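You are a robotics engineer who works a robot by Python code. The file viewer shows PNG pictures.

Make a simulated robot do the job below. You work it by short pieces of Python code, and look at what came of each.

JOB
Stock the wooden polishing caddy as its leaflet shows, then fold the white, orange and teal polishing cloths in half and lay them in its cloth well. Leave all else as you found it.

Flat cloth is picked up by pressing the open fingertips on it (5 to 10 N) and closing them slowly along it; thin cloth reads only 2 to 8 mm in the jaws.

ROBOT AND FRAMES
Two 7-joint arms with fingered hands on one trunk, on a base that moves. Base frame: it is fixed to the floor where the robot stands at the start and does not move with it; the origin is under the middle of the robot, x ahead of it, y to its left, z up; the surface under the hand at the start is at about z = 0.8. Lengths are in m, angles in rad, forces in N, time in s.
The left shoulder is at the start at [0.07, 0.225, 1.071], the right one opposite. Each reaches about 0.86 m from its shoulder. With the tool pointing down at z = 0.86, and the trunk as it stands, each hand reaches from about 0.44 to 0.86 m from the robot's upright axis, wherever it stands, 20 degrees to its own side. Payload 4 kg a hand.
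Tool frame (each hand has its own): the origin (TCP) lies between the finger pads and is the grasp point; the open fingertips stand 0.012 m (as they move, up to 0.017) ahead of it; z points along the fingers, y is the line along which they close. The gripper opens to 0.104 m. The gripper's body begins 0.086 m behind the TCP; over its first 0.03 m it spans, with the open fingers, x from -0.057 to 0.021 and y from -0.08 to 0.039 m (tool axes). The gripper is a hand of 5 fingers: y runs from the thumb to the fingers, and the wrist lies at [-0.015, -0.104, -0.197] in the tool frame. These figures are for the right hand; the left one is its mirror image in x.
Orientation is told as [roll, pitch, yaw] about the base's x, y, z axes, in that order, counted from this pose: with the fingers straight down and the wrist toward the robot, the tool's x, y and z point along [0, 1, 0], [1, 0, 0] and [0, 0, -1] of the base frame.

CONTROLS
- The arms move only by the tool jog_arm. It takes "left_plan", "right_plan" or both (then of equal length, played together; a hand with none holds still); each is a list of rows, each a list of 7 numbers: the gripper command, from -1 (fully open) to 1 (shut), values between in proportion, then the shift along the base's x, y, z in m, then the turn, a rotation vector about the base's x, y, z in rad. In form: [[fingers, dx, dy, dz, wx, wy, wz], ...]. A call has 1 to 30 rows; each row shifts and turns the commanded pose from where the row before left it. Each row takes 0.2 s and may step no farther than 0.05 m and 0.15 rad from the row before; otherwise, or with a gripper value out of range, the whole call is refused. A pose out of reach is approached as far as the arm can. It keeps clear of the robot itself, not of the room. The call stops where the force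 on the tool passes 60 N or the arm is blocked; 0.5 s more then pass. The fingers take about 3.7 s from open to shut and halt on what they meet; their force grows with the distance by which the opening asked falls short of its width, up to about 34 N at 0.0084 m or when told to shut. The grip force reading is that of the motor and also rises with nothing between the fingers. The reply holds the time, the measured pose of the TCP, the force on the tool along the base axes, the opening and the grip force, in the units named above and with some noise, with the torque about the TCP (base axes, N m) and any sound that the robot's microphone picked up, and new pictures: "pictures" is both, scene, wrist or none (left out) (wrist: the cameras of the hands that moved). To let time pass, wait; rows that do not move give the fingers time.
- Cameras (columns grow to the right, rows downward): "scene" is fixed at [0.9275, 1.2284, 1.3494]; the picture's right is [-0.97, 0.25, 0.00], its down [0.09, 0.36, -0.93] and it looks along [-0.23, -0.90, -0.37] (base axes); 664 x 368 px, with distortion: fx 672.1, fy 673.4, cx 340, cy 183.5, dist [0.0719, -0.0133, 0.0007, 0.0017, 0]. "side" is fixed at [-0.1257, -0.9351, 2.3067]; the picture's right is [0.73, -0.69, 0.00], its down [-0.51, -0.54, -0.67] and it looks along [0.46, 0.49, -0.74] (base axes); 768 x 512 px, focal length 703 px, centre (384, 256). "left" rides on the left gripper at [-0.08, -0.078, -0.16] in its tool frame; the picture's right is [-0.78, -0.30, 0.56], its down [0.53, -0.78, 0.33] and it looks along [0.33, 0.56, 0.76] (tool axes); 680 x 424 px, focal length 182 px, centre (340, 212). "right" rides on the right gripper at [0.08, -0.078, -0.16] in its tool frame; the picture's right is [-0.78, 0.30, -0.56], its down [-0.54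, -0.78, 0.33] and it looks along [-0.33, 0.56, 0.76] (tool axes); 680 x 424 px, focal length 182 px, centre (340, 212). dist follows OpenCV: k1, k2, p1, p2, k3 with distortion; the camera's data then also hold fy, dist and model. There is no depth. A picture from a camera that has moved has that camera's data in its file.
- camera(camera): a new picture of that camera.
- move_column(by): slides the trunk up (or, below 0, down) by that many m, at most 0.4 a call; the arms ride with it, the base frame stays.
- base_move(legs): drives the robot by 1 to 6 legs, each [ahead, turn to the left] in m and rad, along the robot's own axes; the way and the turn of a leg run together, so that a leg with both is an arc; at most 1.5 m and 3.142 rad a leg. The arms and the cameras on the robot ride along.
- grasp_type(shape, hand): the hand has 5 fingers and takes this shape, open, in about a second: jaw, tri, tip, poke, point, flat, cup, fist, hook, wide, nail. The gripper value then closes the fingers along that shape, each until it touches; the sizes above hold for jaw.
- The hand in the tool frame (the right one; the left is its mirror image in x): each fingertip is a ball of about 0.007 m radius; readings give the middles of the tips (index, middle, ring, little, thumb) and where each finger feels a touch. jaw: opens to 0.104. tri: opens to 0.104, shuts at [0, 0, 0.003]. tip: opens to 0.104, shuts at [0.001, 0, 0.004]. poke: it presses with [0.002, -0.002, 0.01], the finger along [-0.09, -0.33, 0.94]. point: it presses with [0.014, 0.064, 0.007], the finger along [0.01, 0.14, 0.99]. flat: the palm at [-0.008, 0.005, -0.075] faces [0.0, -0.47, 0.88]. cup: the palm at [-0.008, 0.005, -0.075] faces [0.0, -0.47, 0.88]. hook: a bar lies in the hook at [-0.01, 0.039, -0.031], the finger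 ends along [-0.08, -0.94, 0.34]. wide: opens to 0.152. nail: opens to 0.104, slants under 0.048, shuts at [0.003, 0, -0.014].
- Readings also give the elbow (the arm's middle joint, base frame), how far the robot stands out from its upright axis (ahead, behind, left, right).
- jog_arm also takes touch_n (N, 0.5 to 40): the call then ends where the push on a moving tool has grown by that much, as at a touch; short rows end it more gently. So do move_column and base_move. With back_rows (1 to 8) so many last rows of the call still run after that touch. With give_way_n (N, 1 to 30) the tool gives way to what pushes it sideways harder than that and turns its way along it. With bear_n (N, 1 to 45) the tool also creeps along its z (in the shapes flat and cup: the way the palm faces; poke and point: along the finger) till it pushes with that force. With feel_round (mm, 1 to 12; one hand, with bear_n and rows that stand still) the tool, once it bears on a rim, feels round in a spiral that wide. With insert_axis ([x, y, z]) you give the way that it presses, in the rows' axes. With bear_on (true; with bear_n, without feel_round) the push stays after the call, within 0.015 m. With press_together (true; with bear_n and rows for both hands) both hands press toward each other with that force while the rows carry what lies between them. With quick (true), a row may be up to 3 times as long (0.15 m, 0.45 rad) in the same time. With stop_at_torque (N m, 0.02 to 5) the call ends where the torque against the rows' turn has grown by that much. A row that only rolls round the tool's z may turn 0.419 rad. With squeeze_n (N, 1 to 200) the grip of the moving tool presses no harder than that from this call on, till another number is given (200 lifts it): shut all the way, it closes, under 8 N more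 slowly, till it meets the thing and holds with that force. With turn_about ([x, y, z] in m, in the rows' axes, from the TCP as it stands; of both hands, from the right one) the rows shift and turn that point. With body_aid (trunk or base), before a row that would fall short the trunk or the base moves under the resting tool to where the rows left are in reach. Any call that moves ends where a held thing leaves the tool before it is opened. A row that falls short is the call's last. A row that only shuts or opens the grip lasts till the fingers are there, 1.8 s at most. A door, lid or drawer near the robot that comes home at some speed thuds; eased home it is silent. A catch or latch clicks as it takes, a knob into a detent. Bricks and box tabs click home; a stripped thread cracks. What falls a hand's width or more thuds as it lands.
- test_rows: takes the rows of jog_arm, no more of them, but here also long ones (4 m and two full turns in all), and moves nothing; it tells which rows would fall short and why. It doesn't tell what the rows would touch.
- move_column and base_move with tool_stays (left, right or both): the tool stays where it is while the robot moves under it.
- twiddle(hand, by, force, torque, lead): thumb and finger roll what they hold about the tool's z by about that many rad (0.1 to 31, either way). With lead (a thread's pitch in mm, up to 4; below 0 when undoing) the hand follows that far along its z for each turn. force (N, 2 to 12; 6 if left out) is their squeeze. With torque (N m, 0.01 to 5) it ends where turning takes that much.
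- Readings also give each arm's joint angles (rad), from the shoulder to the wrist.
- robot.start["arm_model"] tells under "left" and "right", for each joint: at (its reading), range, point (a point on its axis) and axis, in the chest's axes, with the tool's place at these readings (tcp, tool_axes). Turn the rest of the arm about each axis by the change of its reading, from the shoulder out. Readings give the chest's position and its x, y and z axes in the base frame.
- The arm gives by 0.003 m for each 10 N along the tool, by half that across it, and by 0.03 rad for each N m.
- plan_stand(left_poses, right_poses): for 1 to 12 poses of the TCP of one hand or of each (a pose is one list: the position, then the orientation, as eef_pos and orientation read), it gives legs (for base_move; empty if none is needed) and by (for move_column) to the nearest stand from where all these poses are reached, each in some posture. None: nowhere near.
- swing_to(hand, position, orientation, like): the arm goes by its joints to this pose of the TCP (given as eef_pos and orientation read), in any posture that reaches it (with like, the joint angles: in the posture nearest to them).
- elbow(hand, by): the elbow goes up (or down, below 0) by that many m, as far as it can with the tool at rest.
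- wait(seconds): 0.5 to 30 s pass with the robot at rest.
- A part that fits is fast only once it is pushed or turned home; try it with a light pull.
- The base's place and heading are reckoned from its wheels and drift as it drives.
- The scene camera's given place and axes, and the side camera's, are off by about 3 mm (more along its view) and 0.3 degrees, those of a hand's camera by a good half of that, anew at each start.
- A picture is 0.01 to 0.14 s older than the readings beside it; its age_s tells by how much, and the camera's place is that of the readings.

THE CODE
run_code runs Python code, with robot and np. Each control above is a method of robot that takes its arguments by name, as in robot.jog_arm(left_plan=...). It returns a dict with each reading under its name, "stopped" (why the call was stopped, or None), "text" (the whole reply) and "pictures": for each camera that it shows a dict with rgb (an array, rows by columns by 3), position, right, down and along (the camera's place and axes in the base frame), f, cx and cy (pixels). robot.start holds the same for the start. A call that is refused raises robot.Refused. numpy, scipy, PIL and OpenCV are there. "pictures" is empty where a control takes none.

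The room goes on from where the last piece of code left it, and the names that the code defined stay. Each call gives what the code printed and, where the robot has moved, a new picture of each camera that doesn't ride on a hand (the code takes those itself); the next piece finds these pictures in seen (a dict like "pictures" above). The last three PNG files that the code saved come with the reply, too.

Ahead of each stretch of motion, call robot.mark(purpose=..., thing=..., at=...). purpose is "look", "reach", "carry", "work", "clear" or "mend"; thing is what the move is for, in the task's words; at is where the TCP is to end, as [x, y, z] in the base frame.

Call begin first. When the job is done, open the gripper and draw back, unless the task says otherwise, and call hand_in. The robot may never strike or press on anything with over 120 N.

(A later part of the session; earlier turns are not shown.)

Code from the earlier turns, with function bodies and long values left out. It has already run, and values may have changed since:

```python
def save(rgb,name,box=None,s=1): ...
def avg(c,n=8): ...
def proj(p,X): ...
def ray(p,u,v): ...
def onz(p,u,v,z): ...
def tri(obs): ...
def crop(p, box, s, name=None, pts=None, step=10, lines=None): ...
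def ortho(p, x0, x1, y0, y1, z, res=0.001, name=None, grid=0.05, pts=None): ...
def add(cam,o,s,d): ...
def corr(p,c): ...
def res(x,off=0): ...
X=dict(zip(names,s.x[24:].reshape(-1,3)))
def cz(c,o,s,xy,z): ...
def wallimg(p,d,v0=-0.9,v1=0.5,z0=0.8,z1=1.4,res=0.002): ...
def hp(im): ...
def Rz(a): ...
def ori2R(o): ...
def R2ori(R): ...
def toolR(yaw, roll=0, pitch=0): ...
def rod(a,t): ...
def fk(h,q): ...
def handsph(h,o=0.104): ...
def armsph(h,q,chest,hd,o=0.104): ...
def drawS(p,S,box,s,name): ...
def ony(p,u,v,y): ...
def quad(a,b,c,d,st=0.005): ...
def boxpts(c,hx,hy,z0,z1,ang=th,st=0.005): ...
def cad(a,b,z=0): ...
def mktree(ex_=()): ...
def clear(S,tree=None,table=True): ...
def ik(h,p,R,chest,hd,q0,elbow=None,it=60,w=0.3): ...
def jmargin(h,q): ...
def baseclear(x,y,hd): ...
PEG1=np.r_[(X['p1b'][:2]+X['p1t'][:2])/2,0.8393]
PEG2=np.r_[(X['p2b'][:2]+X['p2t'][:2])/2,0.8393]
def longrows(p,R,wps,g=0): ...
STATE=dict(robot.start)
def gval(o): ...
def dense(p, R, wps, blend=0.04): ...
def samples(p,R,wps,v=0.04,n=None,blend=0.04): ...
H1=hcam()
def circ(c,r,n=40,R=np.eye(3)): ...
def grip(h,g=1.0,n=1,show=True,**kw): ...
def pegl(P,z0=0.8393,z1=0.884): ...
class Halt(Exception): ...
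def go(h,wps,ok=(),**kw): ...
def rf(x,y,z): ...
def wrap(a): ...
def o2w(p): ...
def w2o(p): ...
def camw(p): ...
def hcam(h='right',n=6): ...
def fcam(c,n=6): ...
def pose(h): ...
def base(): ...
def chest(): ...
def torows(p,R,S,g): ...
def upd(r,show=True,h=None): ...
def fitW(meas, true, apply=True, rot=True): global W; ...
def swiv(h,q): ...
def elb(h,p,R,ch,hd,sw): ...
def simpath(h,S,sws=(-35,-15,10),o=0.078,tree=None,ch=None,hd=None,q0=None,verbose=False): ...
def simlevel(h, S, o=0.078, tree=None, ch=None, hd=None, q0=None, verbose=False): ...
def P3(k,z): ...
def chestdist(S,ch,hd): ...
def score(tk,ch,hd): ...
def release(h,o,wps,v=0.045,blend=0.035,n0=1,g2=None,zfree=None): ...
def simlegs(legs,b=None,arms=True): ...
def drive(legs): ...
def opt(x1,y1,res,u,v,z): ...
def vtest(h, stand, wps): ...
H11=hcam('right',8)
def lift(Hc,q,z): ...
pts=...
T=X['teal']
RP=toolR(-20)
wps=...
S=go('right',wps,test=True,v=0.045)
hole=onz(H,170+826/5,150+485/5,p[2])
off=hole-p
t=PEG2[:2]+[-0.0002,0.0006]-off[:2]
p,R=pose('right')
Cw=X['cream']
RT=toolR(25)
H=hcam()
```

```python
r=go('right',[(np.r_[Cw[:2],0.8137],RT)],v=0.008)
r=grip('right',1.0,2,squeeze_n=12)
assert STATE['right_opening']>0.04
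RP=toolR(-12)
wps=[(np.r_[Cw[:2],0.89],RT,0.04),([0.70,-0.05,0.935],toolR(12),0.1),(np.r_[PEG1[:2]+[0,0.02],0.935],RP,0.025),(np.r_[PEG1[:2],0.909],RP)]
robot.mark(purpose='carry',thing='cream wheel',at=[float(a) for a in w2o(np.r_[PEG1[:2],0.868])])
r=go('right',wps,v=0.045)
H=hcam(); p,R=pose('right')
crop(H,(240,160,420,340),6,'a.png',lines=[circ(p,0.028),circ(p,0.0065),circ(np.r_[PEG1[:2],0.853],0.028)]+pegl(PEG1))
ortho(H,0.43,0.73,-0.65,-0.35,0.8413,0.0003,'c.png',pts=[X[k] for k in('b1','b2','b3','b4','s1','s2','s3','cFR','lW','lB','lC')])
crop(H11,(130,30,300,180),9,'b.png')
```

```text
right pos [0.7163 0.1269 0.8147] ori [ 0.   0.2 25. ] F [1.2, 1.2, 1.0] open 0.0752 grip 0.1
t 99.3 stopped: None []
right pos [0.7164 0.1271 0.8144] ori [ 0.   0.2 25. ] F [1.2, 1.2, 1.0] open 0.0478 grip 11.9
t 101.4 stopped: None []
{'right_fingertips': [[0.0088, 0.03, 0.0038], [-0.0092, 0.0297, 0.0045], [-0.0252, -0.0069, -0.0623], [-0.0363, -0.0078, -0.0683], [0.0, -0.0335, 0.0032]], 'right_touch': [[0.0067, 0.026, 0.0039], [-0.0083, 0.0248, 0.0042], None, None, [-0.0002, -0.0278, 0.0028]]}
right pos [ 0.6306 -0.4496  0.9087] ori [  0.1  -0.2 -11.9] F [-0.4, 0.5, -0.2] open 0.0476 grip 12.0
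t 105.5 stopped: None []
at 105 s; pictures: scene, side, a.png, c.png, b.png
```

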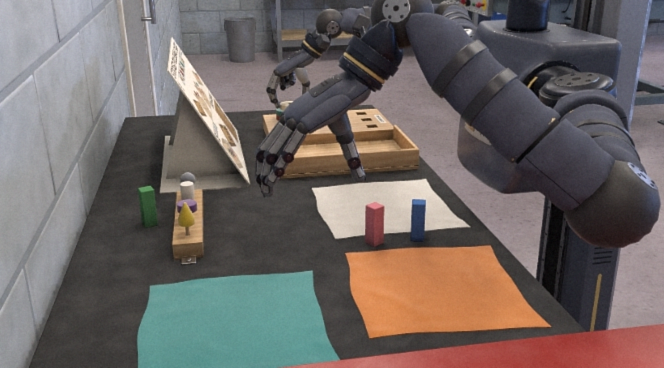

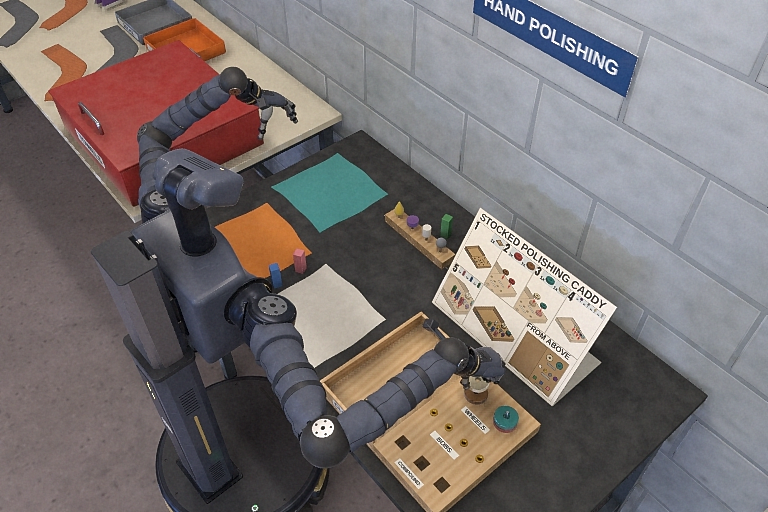

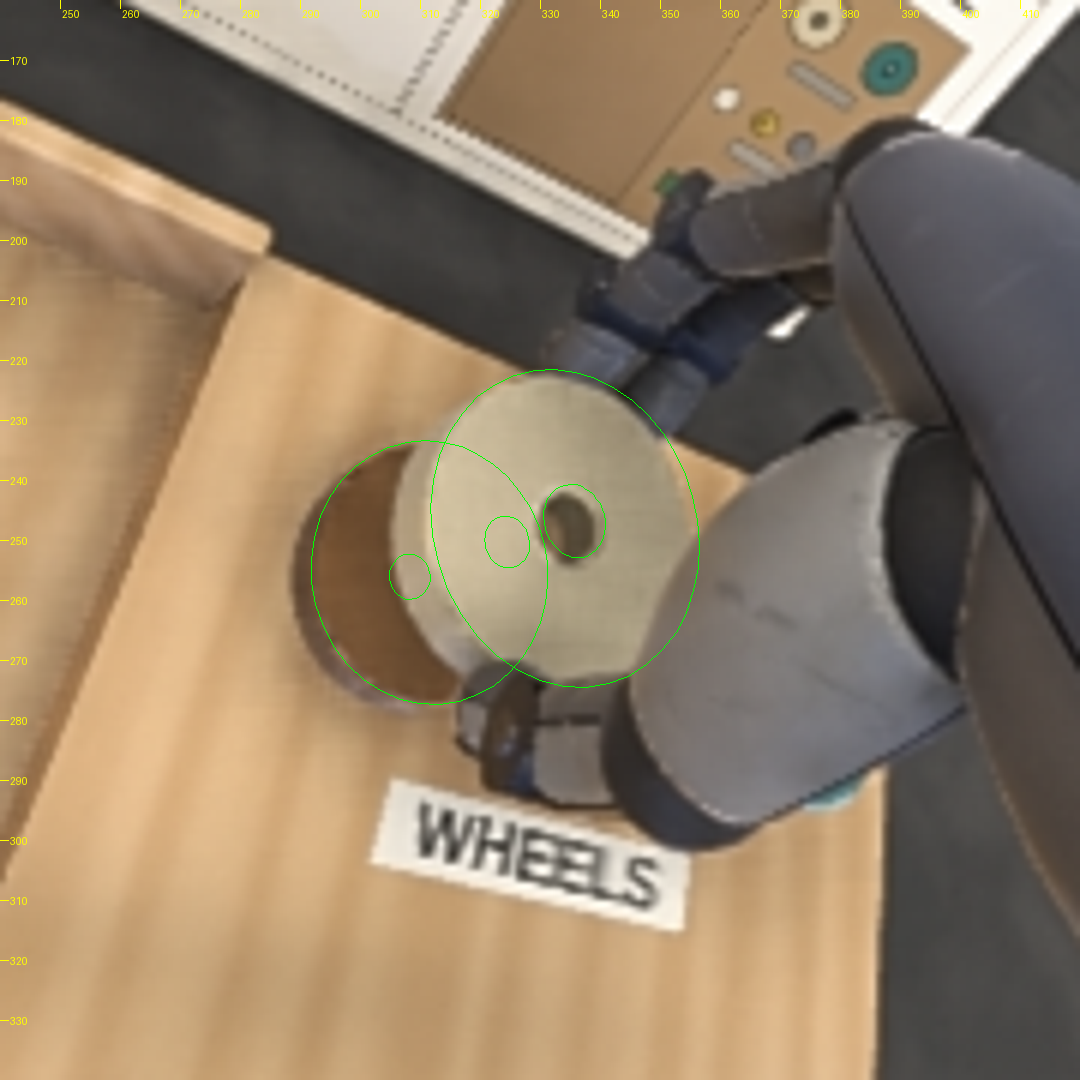

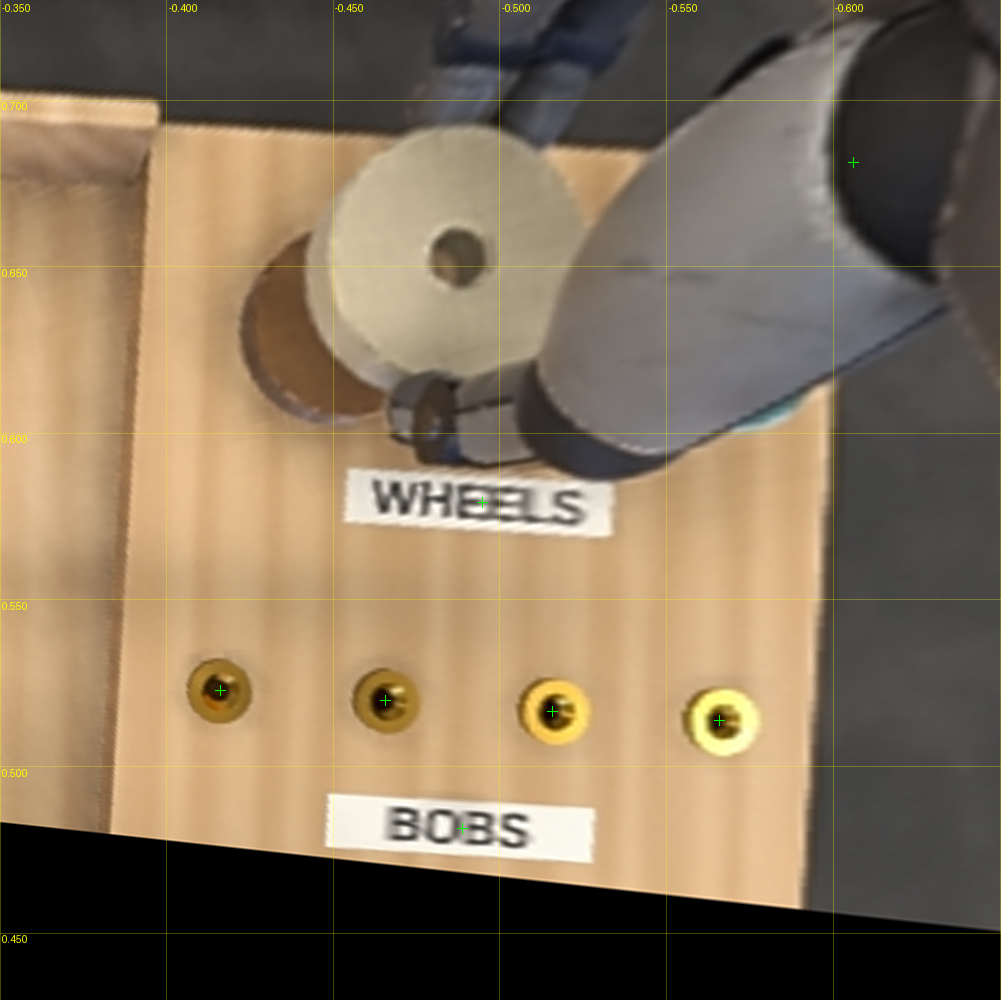

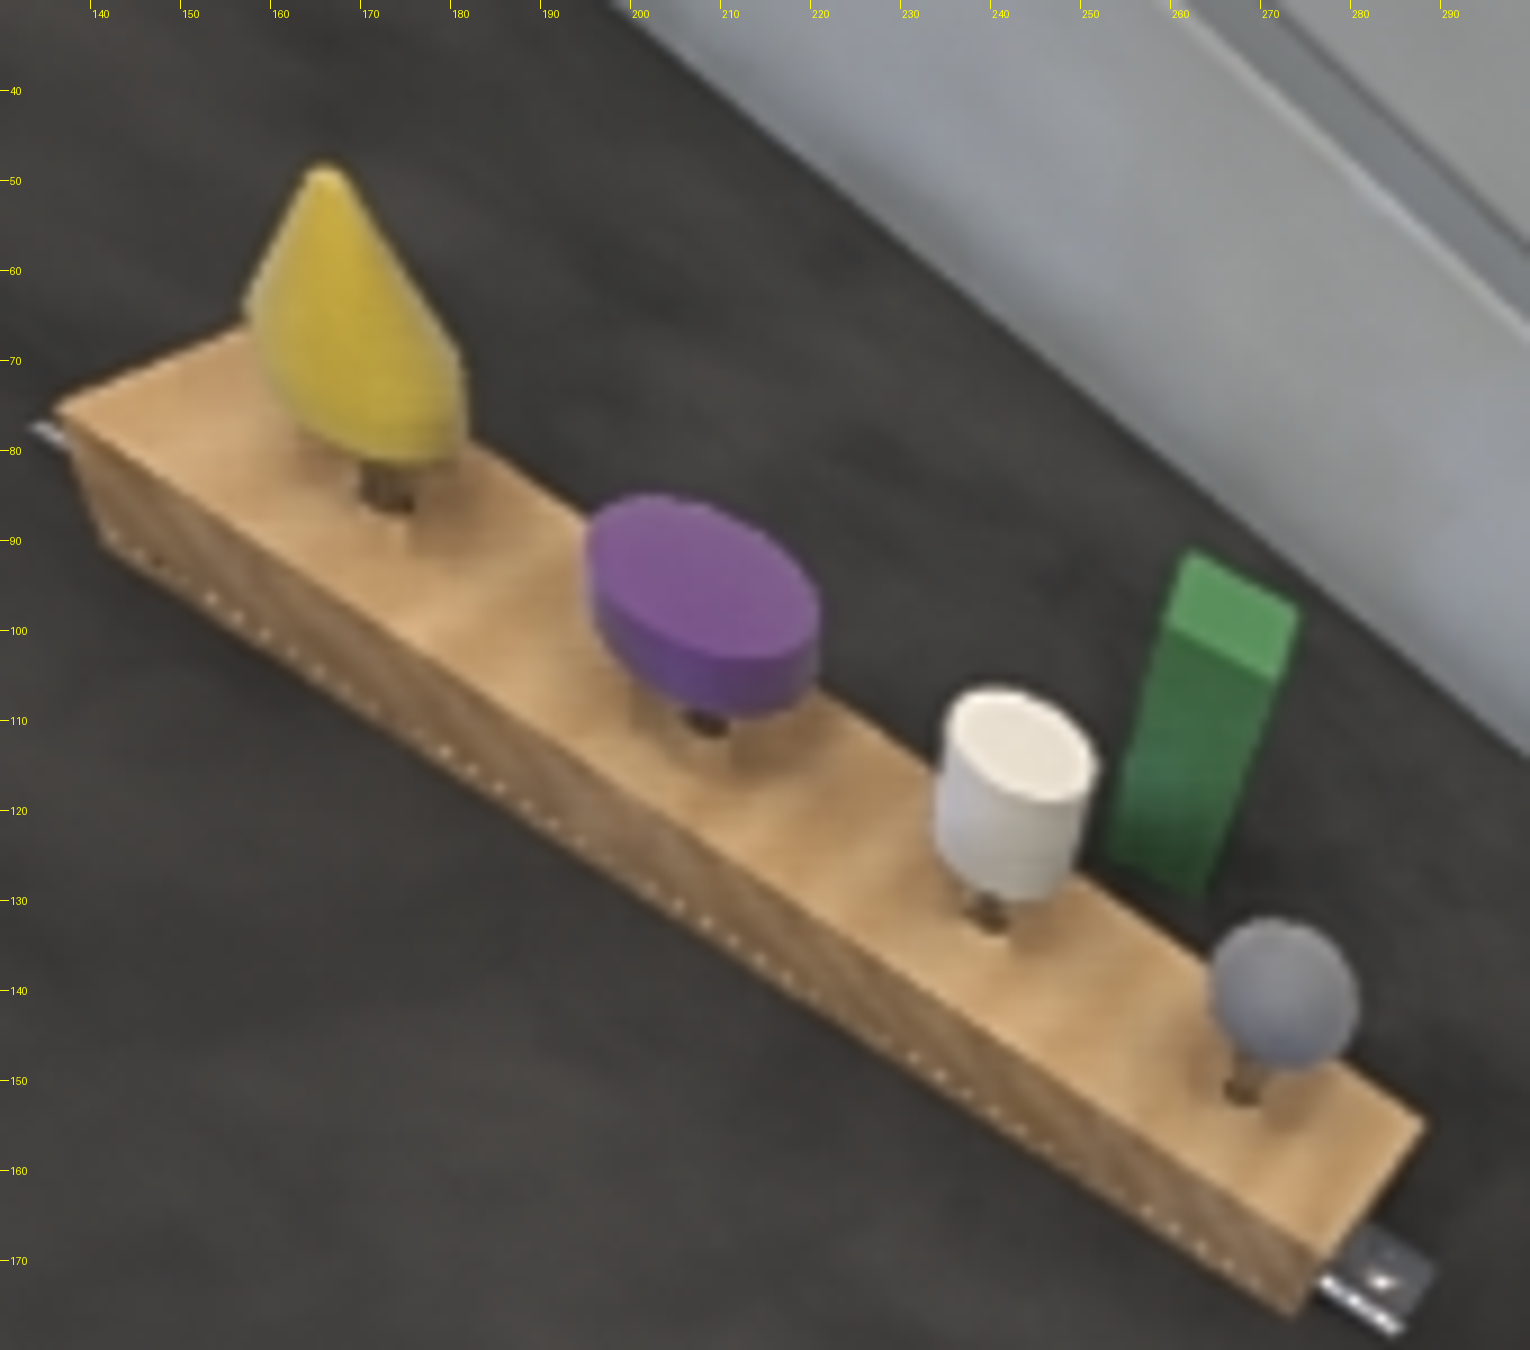

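```python
hole=onz(H,240+570/6,160+524/6,p[2]-0.0006); off=hole-p; print(off)
t=PEG1[:2]+[0,0.0002]-off[:2]
r=go('right',[(np.r_[t,0.903],RP,0.002),(np.r_[t,0.8658],RP)],v=0.005,touch_n=6,ok=('touch','push'))
p,R=pose('right'); assert p[2]<0.871
Bp=X['purple']; RT=toolR(5)
robot.mark(purpose='reach',thing='purple bob',at=[float(a) for a in w2o(Bp)])
wps=[(np.r_[p[:2],0.935],R,0.03),([0.70,-0.12,0.95],toolR(0),0.12),(np.r_[Bp[:2]+[-0.02,-0.005],0.95],RT,0.03),(np.r_[Bp[:2],0.90],RT)]
simlevel('right',samples(p,R,wps,0.045)[2:],o=0.056)
r=release('right',0.072,wps,g2=gval(0.054))
H=hcam()
def boblines(k,c=None,R=np.eye(3)):
    c=np.r_[X[k][:2],0.853] if c is None else c   # c: foot of the head
    prof=dict(purple=[(0,.0175),(.012,.0175)],white=[(0,.012),(.028,.012)],yel=[(0,.014),(.012,.014),(.04,.002)],grey=[(.0137,.014),(.0237,.0098),(.0037,.0098)])[k]
    return [circ(c+R@[0,0,z],r,R=R) for z,r in prof+[(-0.023,.003)]]
crop(H,(200,150,420,340),6,'a.png',lines=sum([boblines(k) for k in('purple','white','yel','grey')],[]))
crop(fcam('side'),(440,360,560,460),9,'b.png')
crop(H11 if 0 else H1,(300,110,440,200),9,'c.png',lines=sum([boblines(k) for k in('purple','white','yel','grey')],[]))
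```

```text
[-0.00065496  0.00059025 -0.0006    ]
right pos [ 0.632  -0.4504  0.8679] ori [ -0.   -0.2 -11.9] F [-0.6, 0.9, 3.5] open 0.0474 grip 12.1
t 108.0 stopped: None []
level hand 0.029 (sph 0,row 14) arm 0.154 (sph 21,row 14) jm 0.20 (j4,row 5) err 0.0000 D 0.29..0.52
right pos [0.9166 0.0515 0.8987] ori [0.1 0.  4.9] F [0.3, 0.9, 0.7] open 0.0528 grip 0.1
t 112.9 stopped: None []
at 113 s; pictures: scene, side, a.png, b.png, c.png
```

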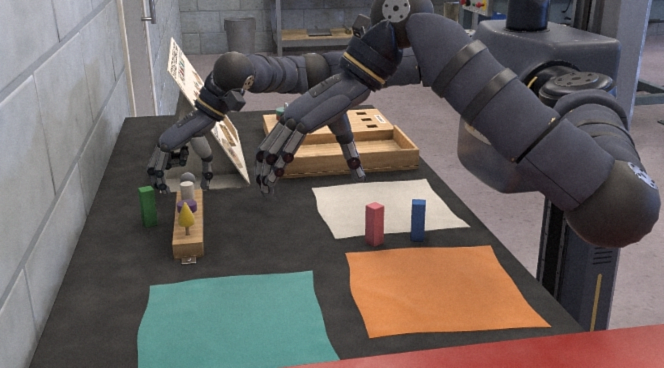

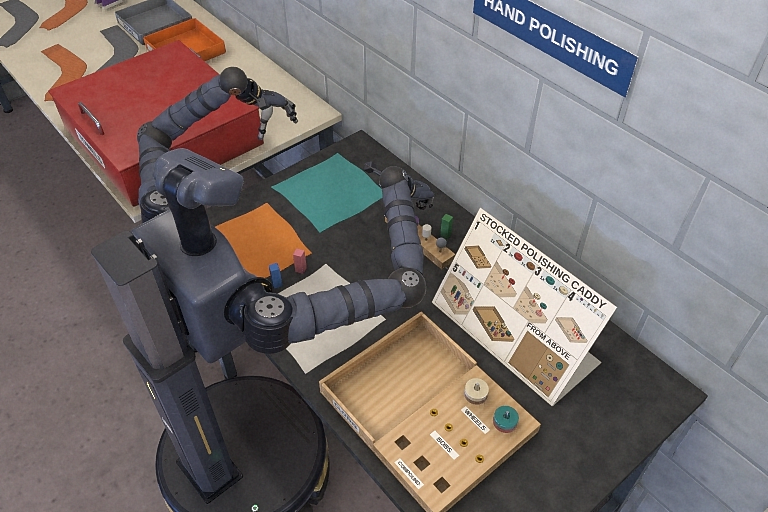

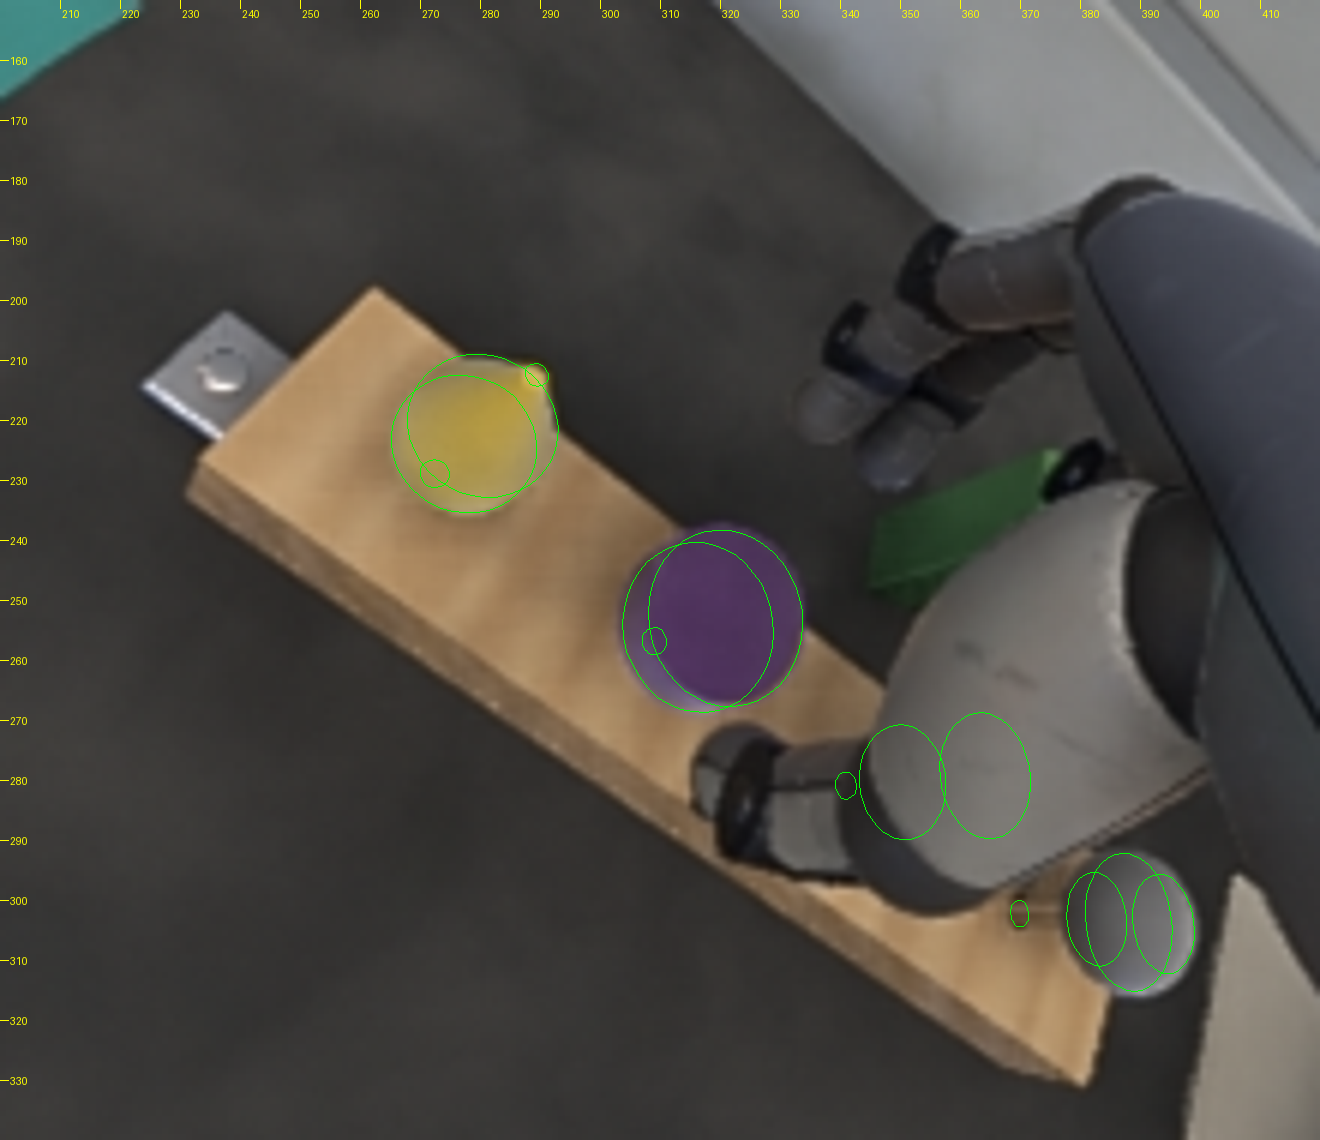

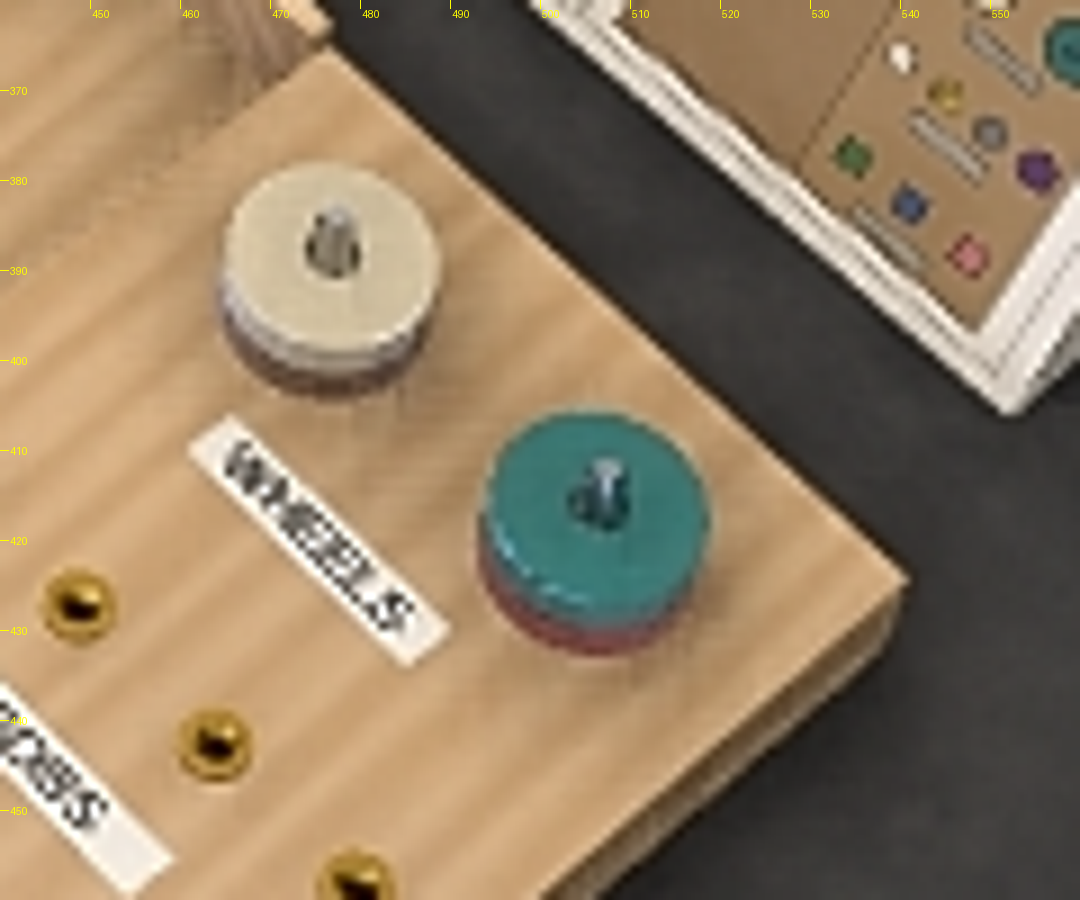

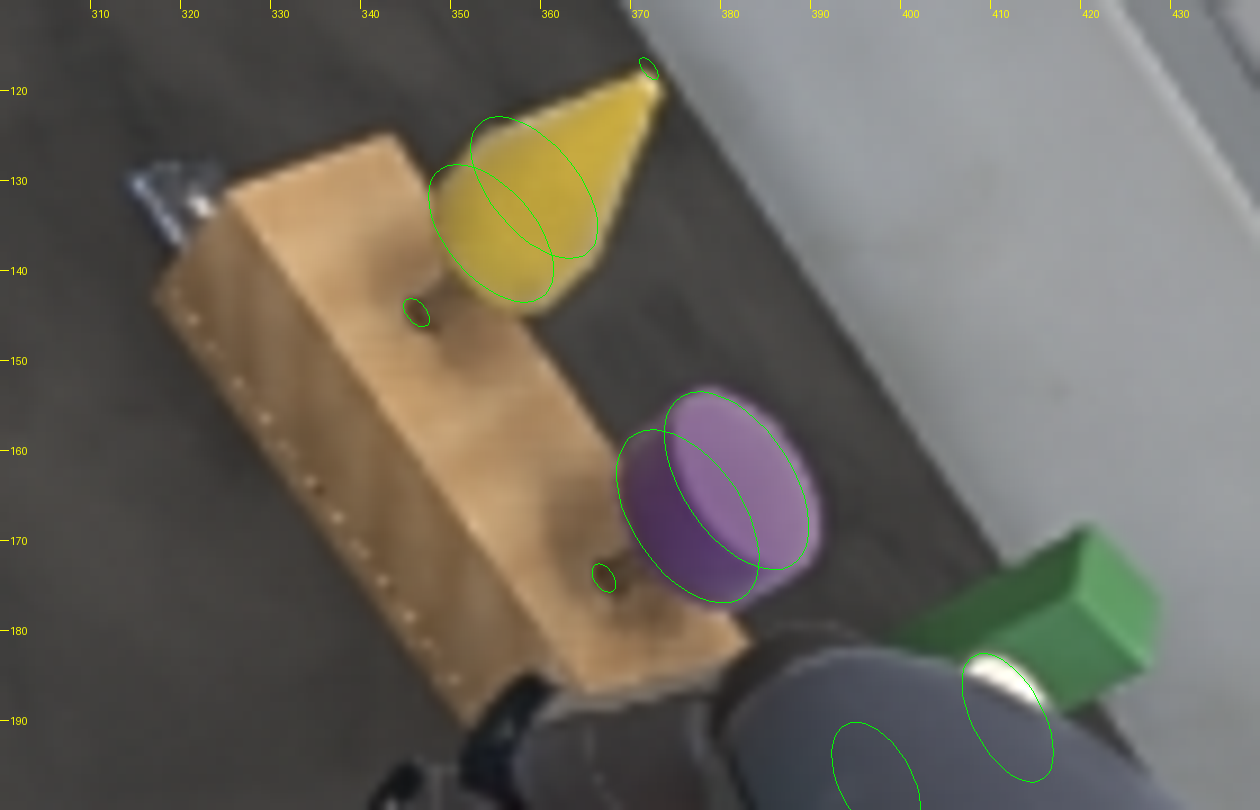

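```python
r=go('right',[([0.9178,0.0503,0.8627],RT)],v=0.012)
r=grip('right',1.0,2,squeeze_n=12)
pg,Rg=pose('right')
Ha=hcam()
robot.mark(purpose='carry',thing='purple bob',at=[float(a) for a in w2o(P3('b4',0.875))])
r=go('right',[(pg+[0,0,0.05],RT)],v=0.012)
H=hcam(); p,R=pose('right'); Sc=fcam('scene',8)
L=boblines('purple',p+[-0.001,0,0.853-pg[2]])+[[p+[-0.001,0,z-pg[2]] for z in(0.853,0.808)]]
crop(H,(270,190,390,310),9,'a.png',lines=L)
crop(Sc,(150,150,230,240),12,'b.png',lines=L)
crop(Ha,(270,190,390,310),9,'c.png',lines=boblines('purple'))
```

```text
right pos [0.9184 0.0491 0.8627] ori [0.1 0.1 4.9] F [-0.2, 0.2, 0.7] open 0.0528 grip 0.0
t 114.4 stopped: None []
right pos [0.9183 0.0493 0.8627] ori [0.1 0.1 4.9] F [-0.1, 0.3, 0.7] open 0.0276 grip 9.4
t 116.5 stopped: None []
{'right_fingertips': [[0.0082, 0.0189, 0.0043], [-0.0085, 0.0192, 0.0025], [-0.0247, -0.0069, -0.0608], [-0.036, -0.0083, -0.0669], [-0.0002, -0.0222, 0.0026]], 'right_touch': [[0.0067, 0.0141, 0.0046], [-0.0059, 0.0137, 0.0031], None, None, [-0.0002, -0.0157, 0.0025]]}
right pos [0.9181 0.0494 0.9128] ori [0.1 0.1 4.9] F [0.0, 1.0, 0.1] open 0.0242 grip 12.3
t 118.2 stopped: None []
at 118 s; pictures: scene, side, a.png, b.png, c.png
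```

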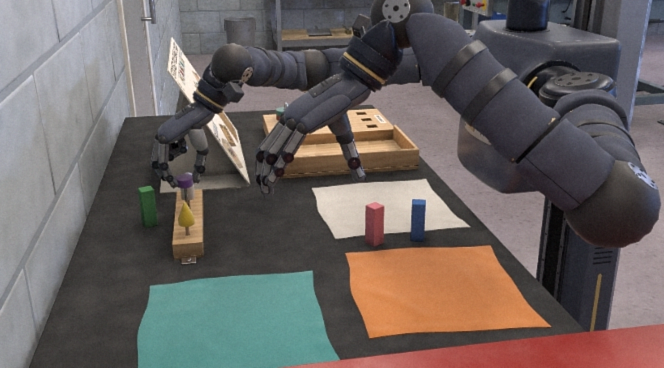

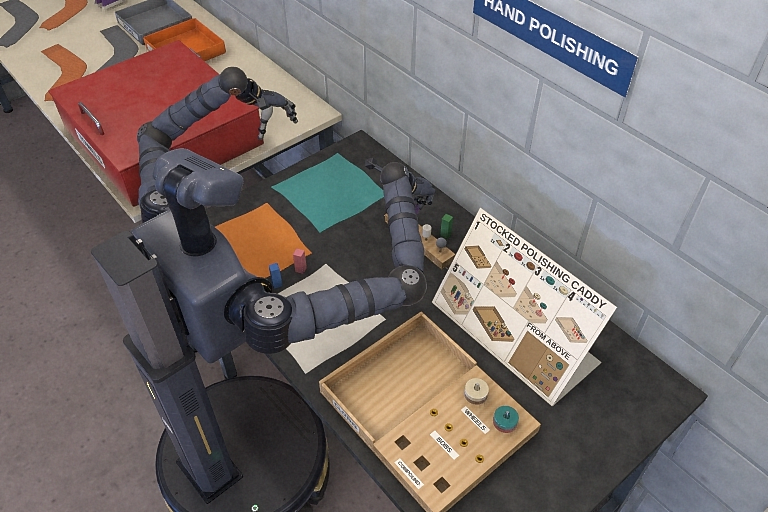

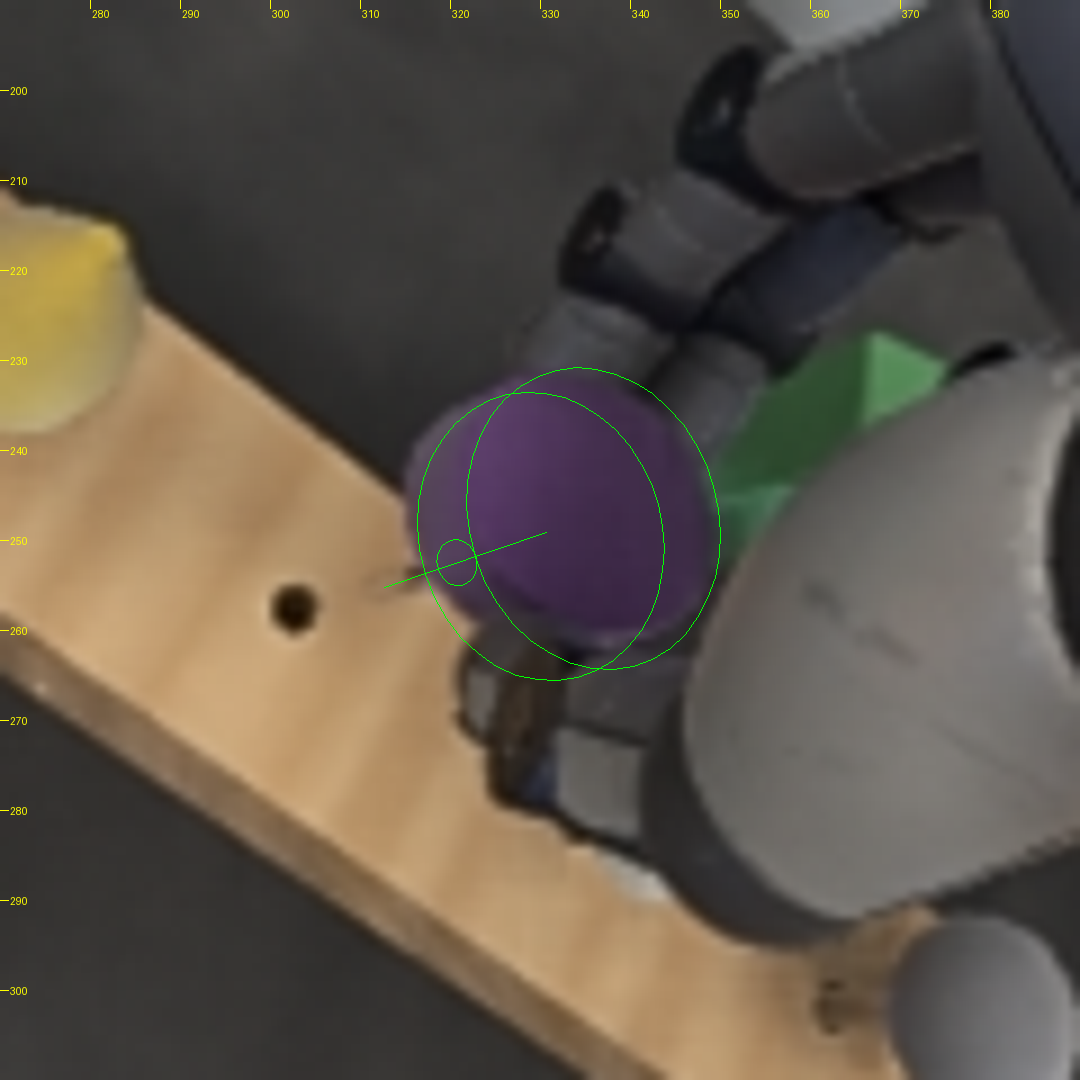

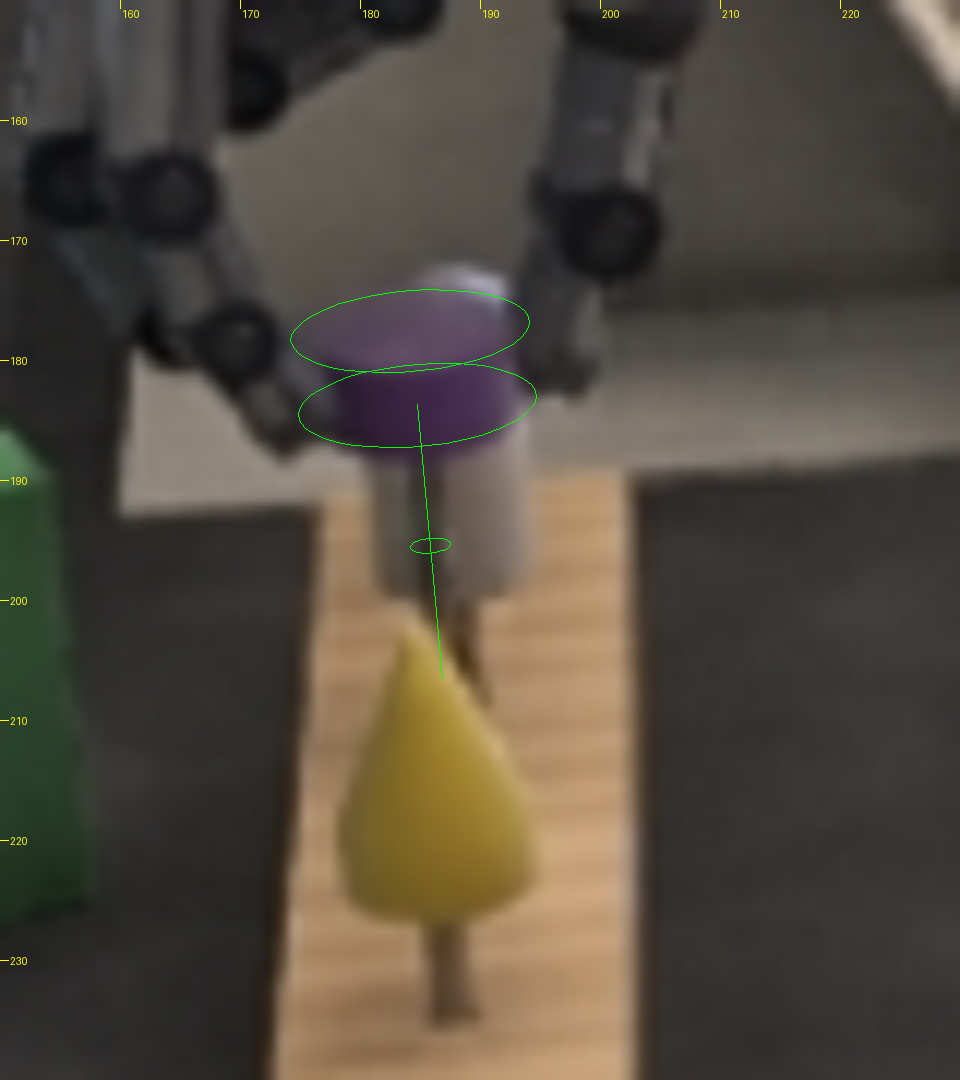

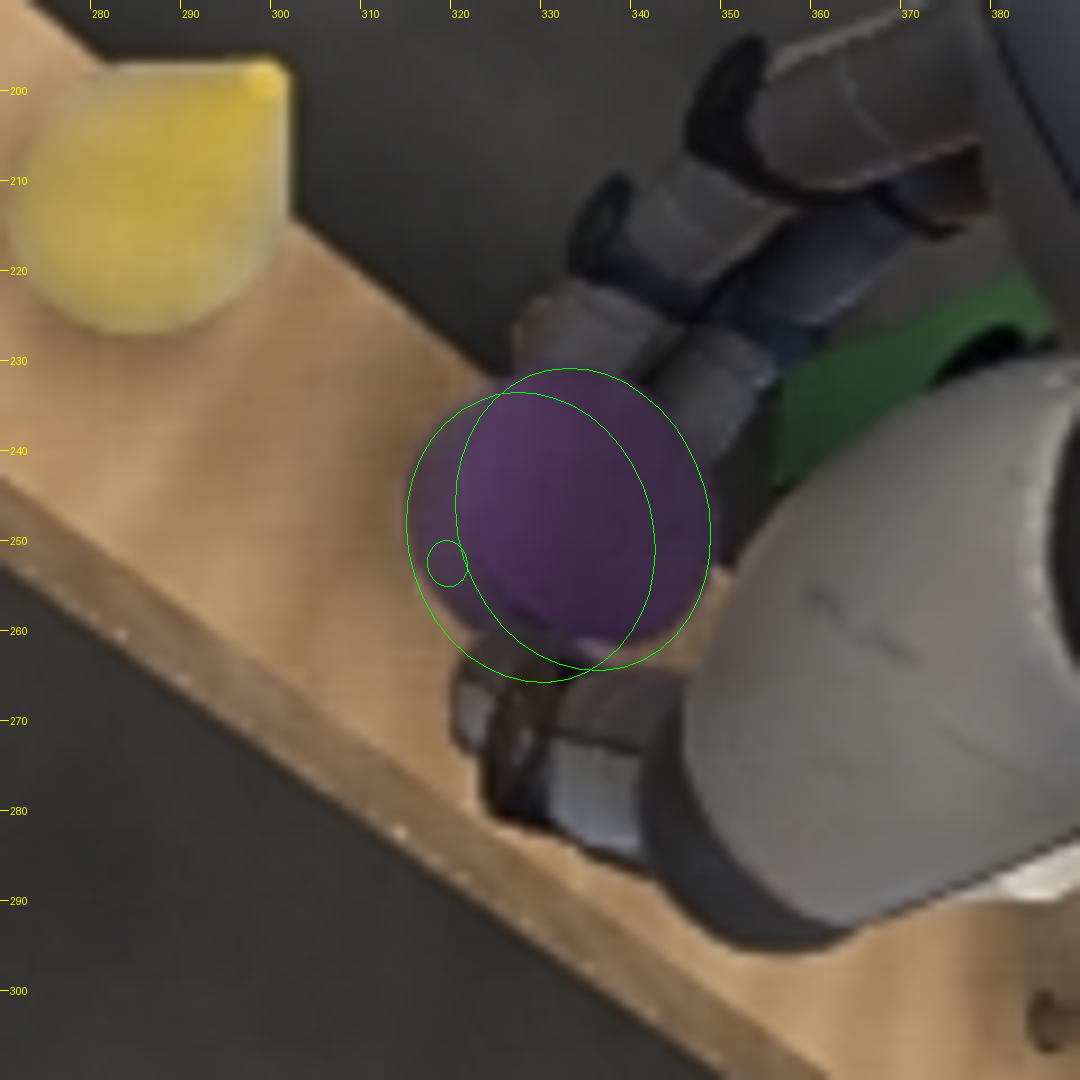

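```python
RP=toolR(-12); Bt=X['b4']
wps=[(np.r_[p[:2]+[-0.01,0],0.955],RT,0.03),([0.68,-0.12,0.96],toolR(0),0.12),(np.r_[Bt[:2]+[0.005,0.03],0.95],RP,0.03),(np.r_[Bt[:2]+[0.001,0],0.904],RP)]
S=go('right',wps,test=True,v=0.045); simlevel('right',S,o=0.03)
r=go('right',wps,v=0.045)
H=hcam('right',10); p,R=pose('right')
def bushl(k): return [circ(X[k],0.0095),circ(X[k],0.005)]
c0=p+R@np.array([0,-0.001,0.0097]); tip=p+R@np.array([0,-0.001,0.0547])
crop(H,(270,200,370,300),11,'a.png',lines=[[c0,tip],circ(tip,0.003)]+bushl('b4'))
crop(H,(270,200,370,300),11,'b.png')
crop(fcam('side',8),(440,410,520,490),12,'c.png',lines=[[c0,tip]])
```

```text
20 ['every row is in reach', 'right fingertips at the last pose, as now bent (base frame): [[0.529, -0.609, 0.9], [0.522, -0.625, 0.901], [0.497, -0.634, 0.969], [0.493, -0.645, 0.975], [0.489, -0.606, 0.902]]']
level hand 0.044 (sph 0,row 0) arm 0.155 (sph 21,row 1) jm 0.10 (j4,row 9) err 0.0000 D 0.27..0.52
right pos [ 0.5142 -0.5666  0.9034] ori [ -0.5  -0.1 -11.8] F [0.0, 0.4, 0.1] open 0.024 grip 12.3
t 122.8 stopped: None []
at 123 s; pictures: scene, side, a.png, b.png, c.png
```

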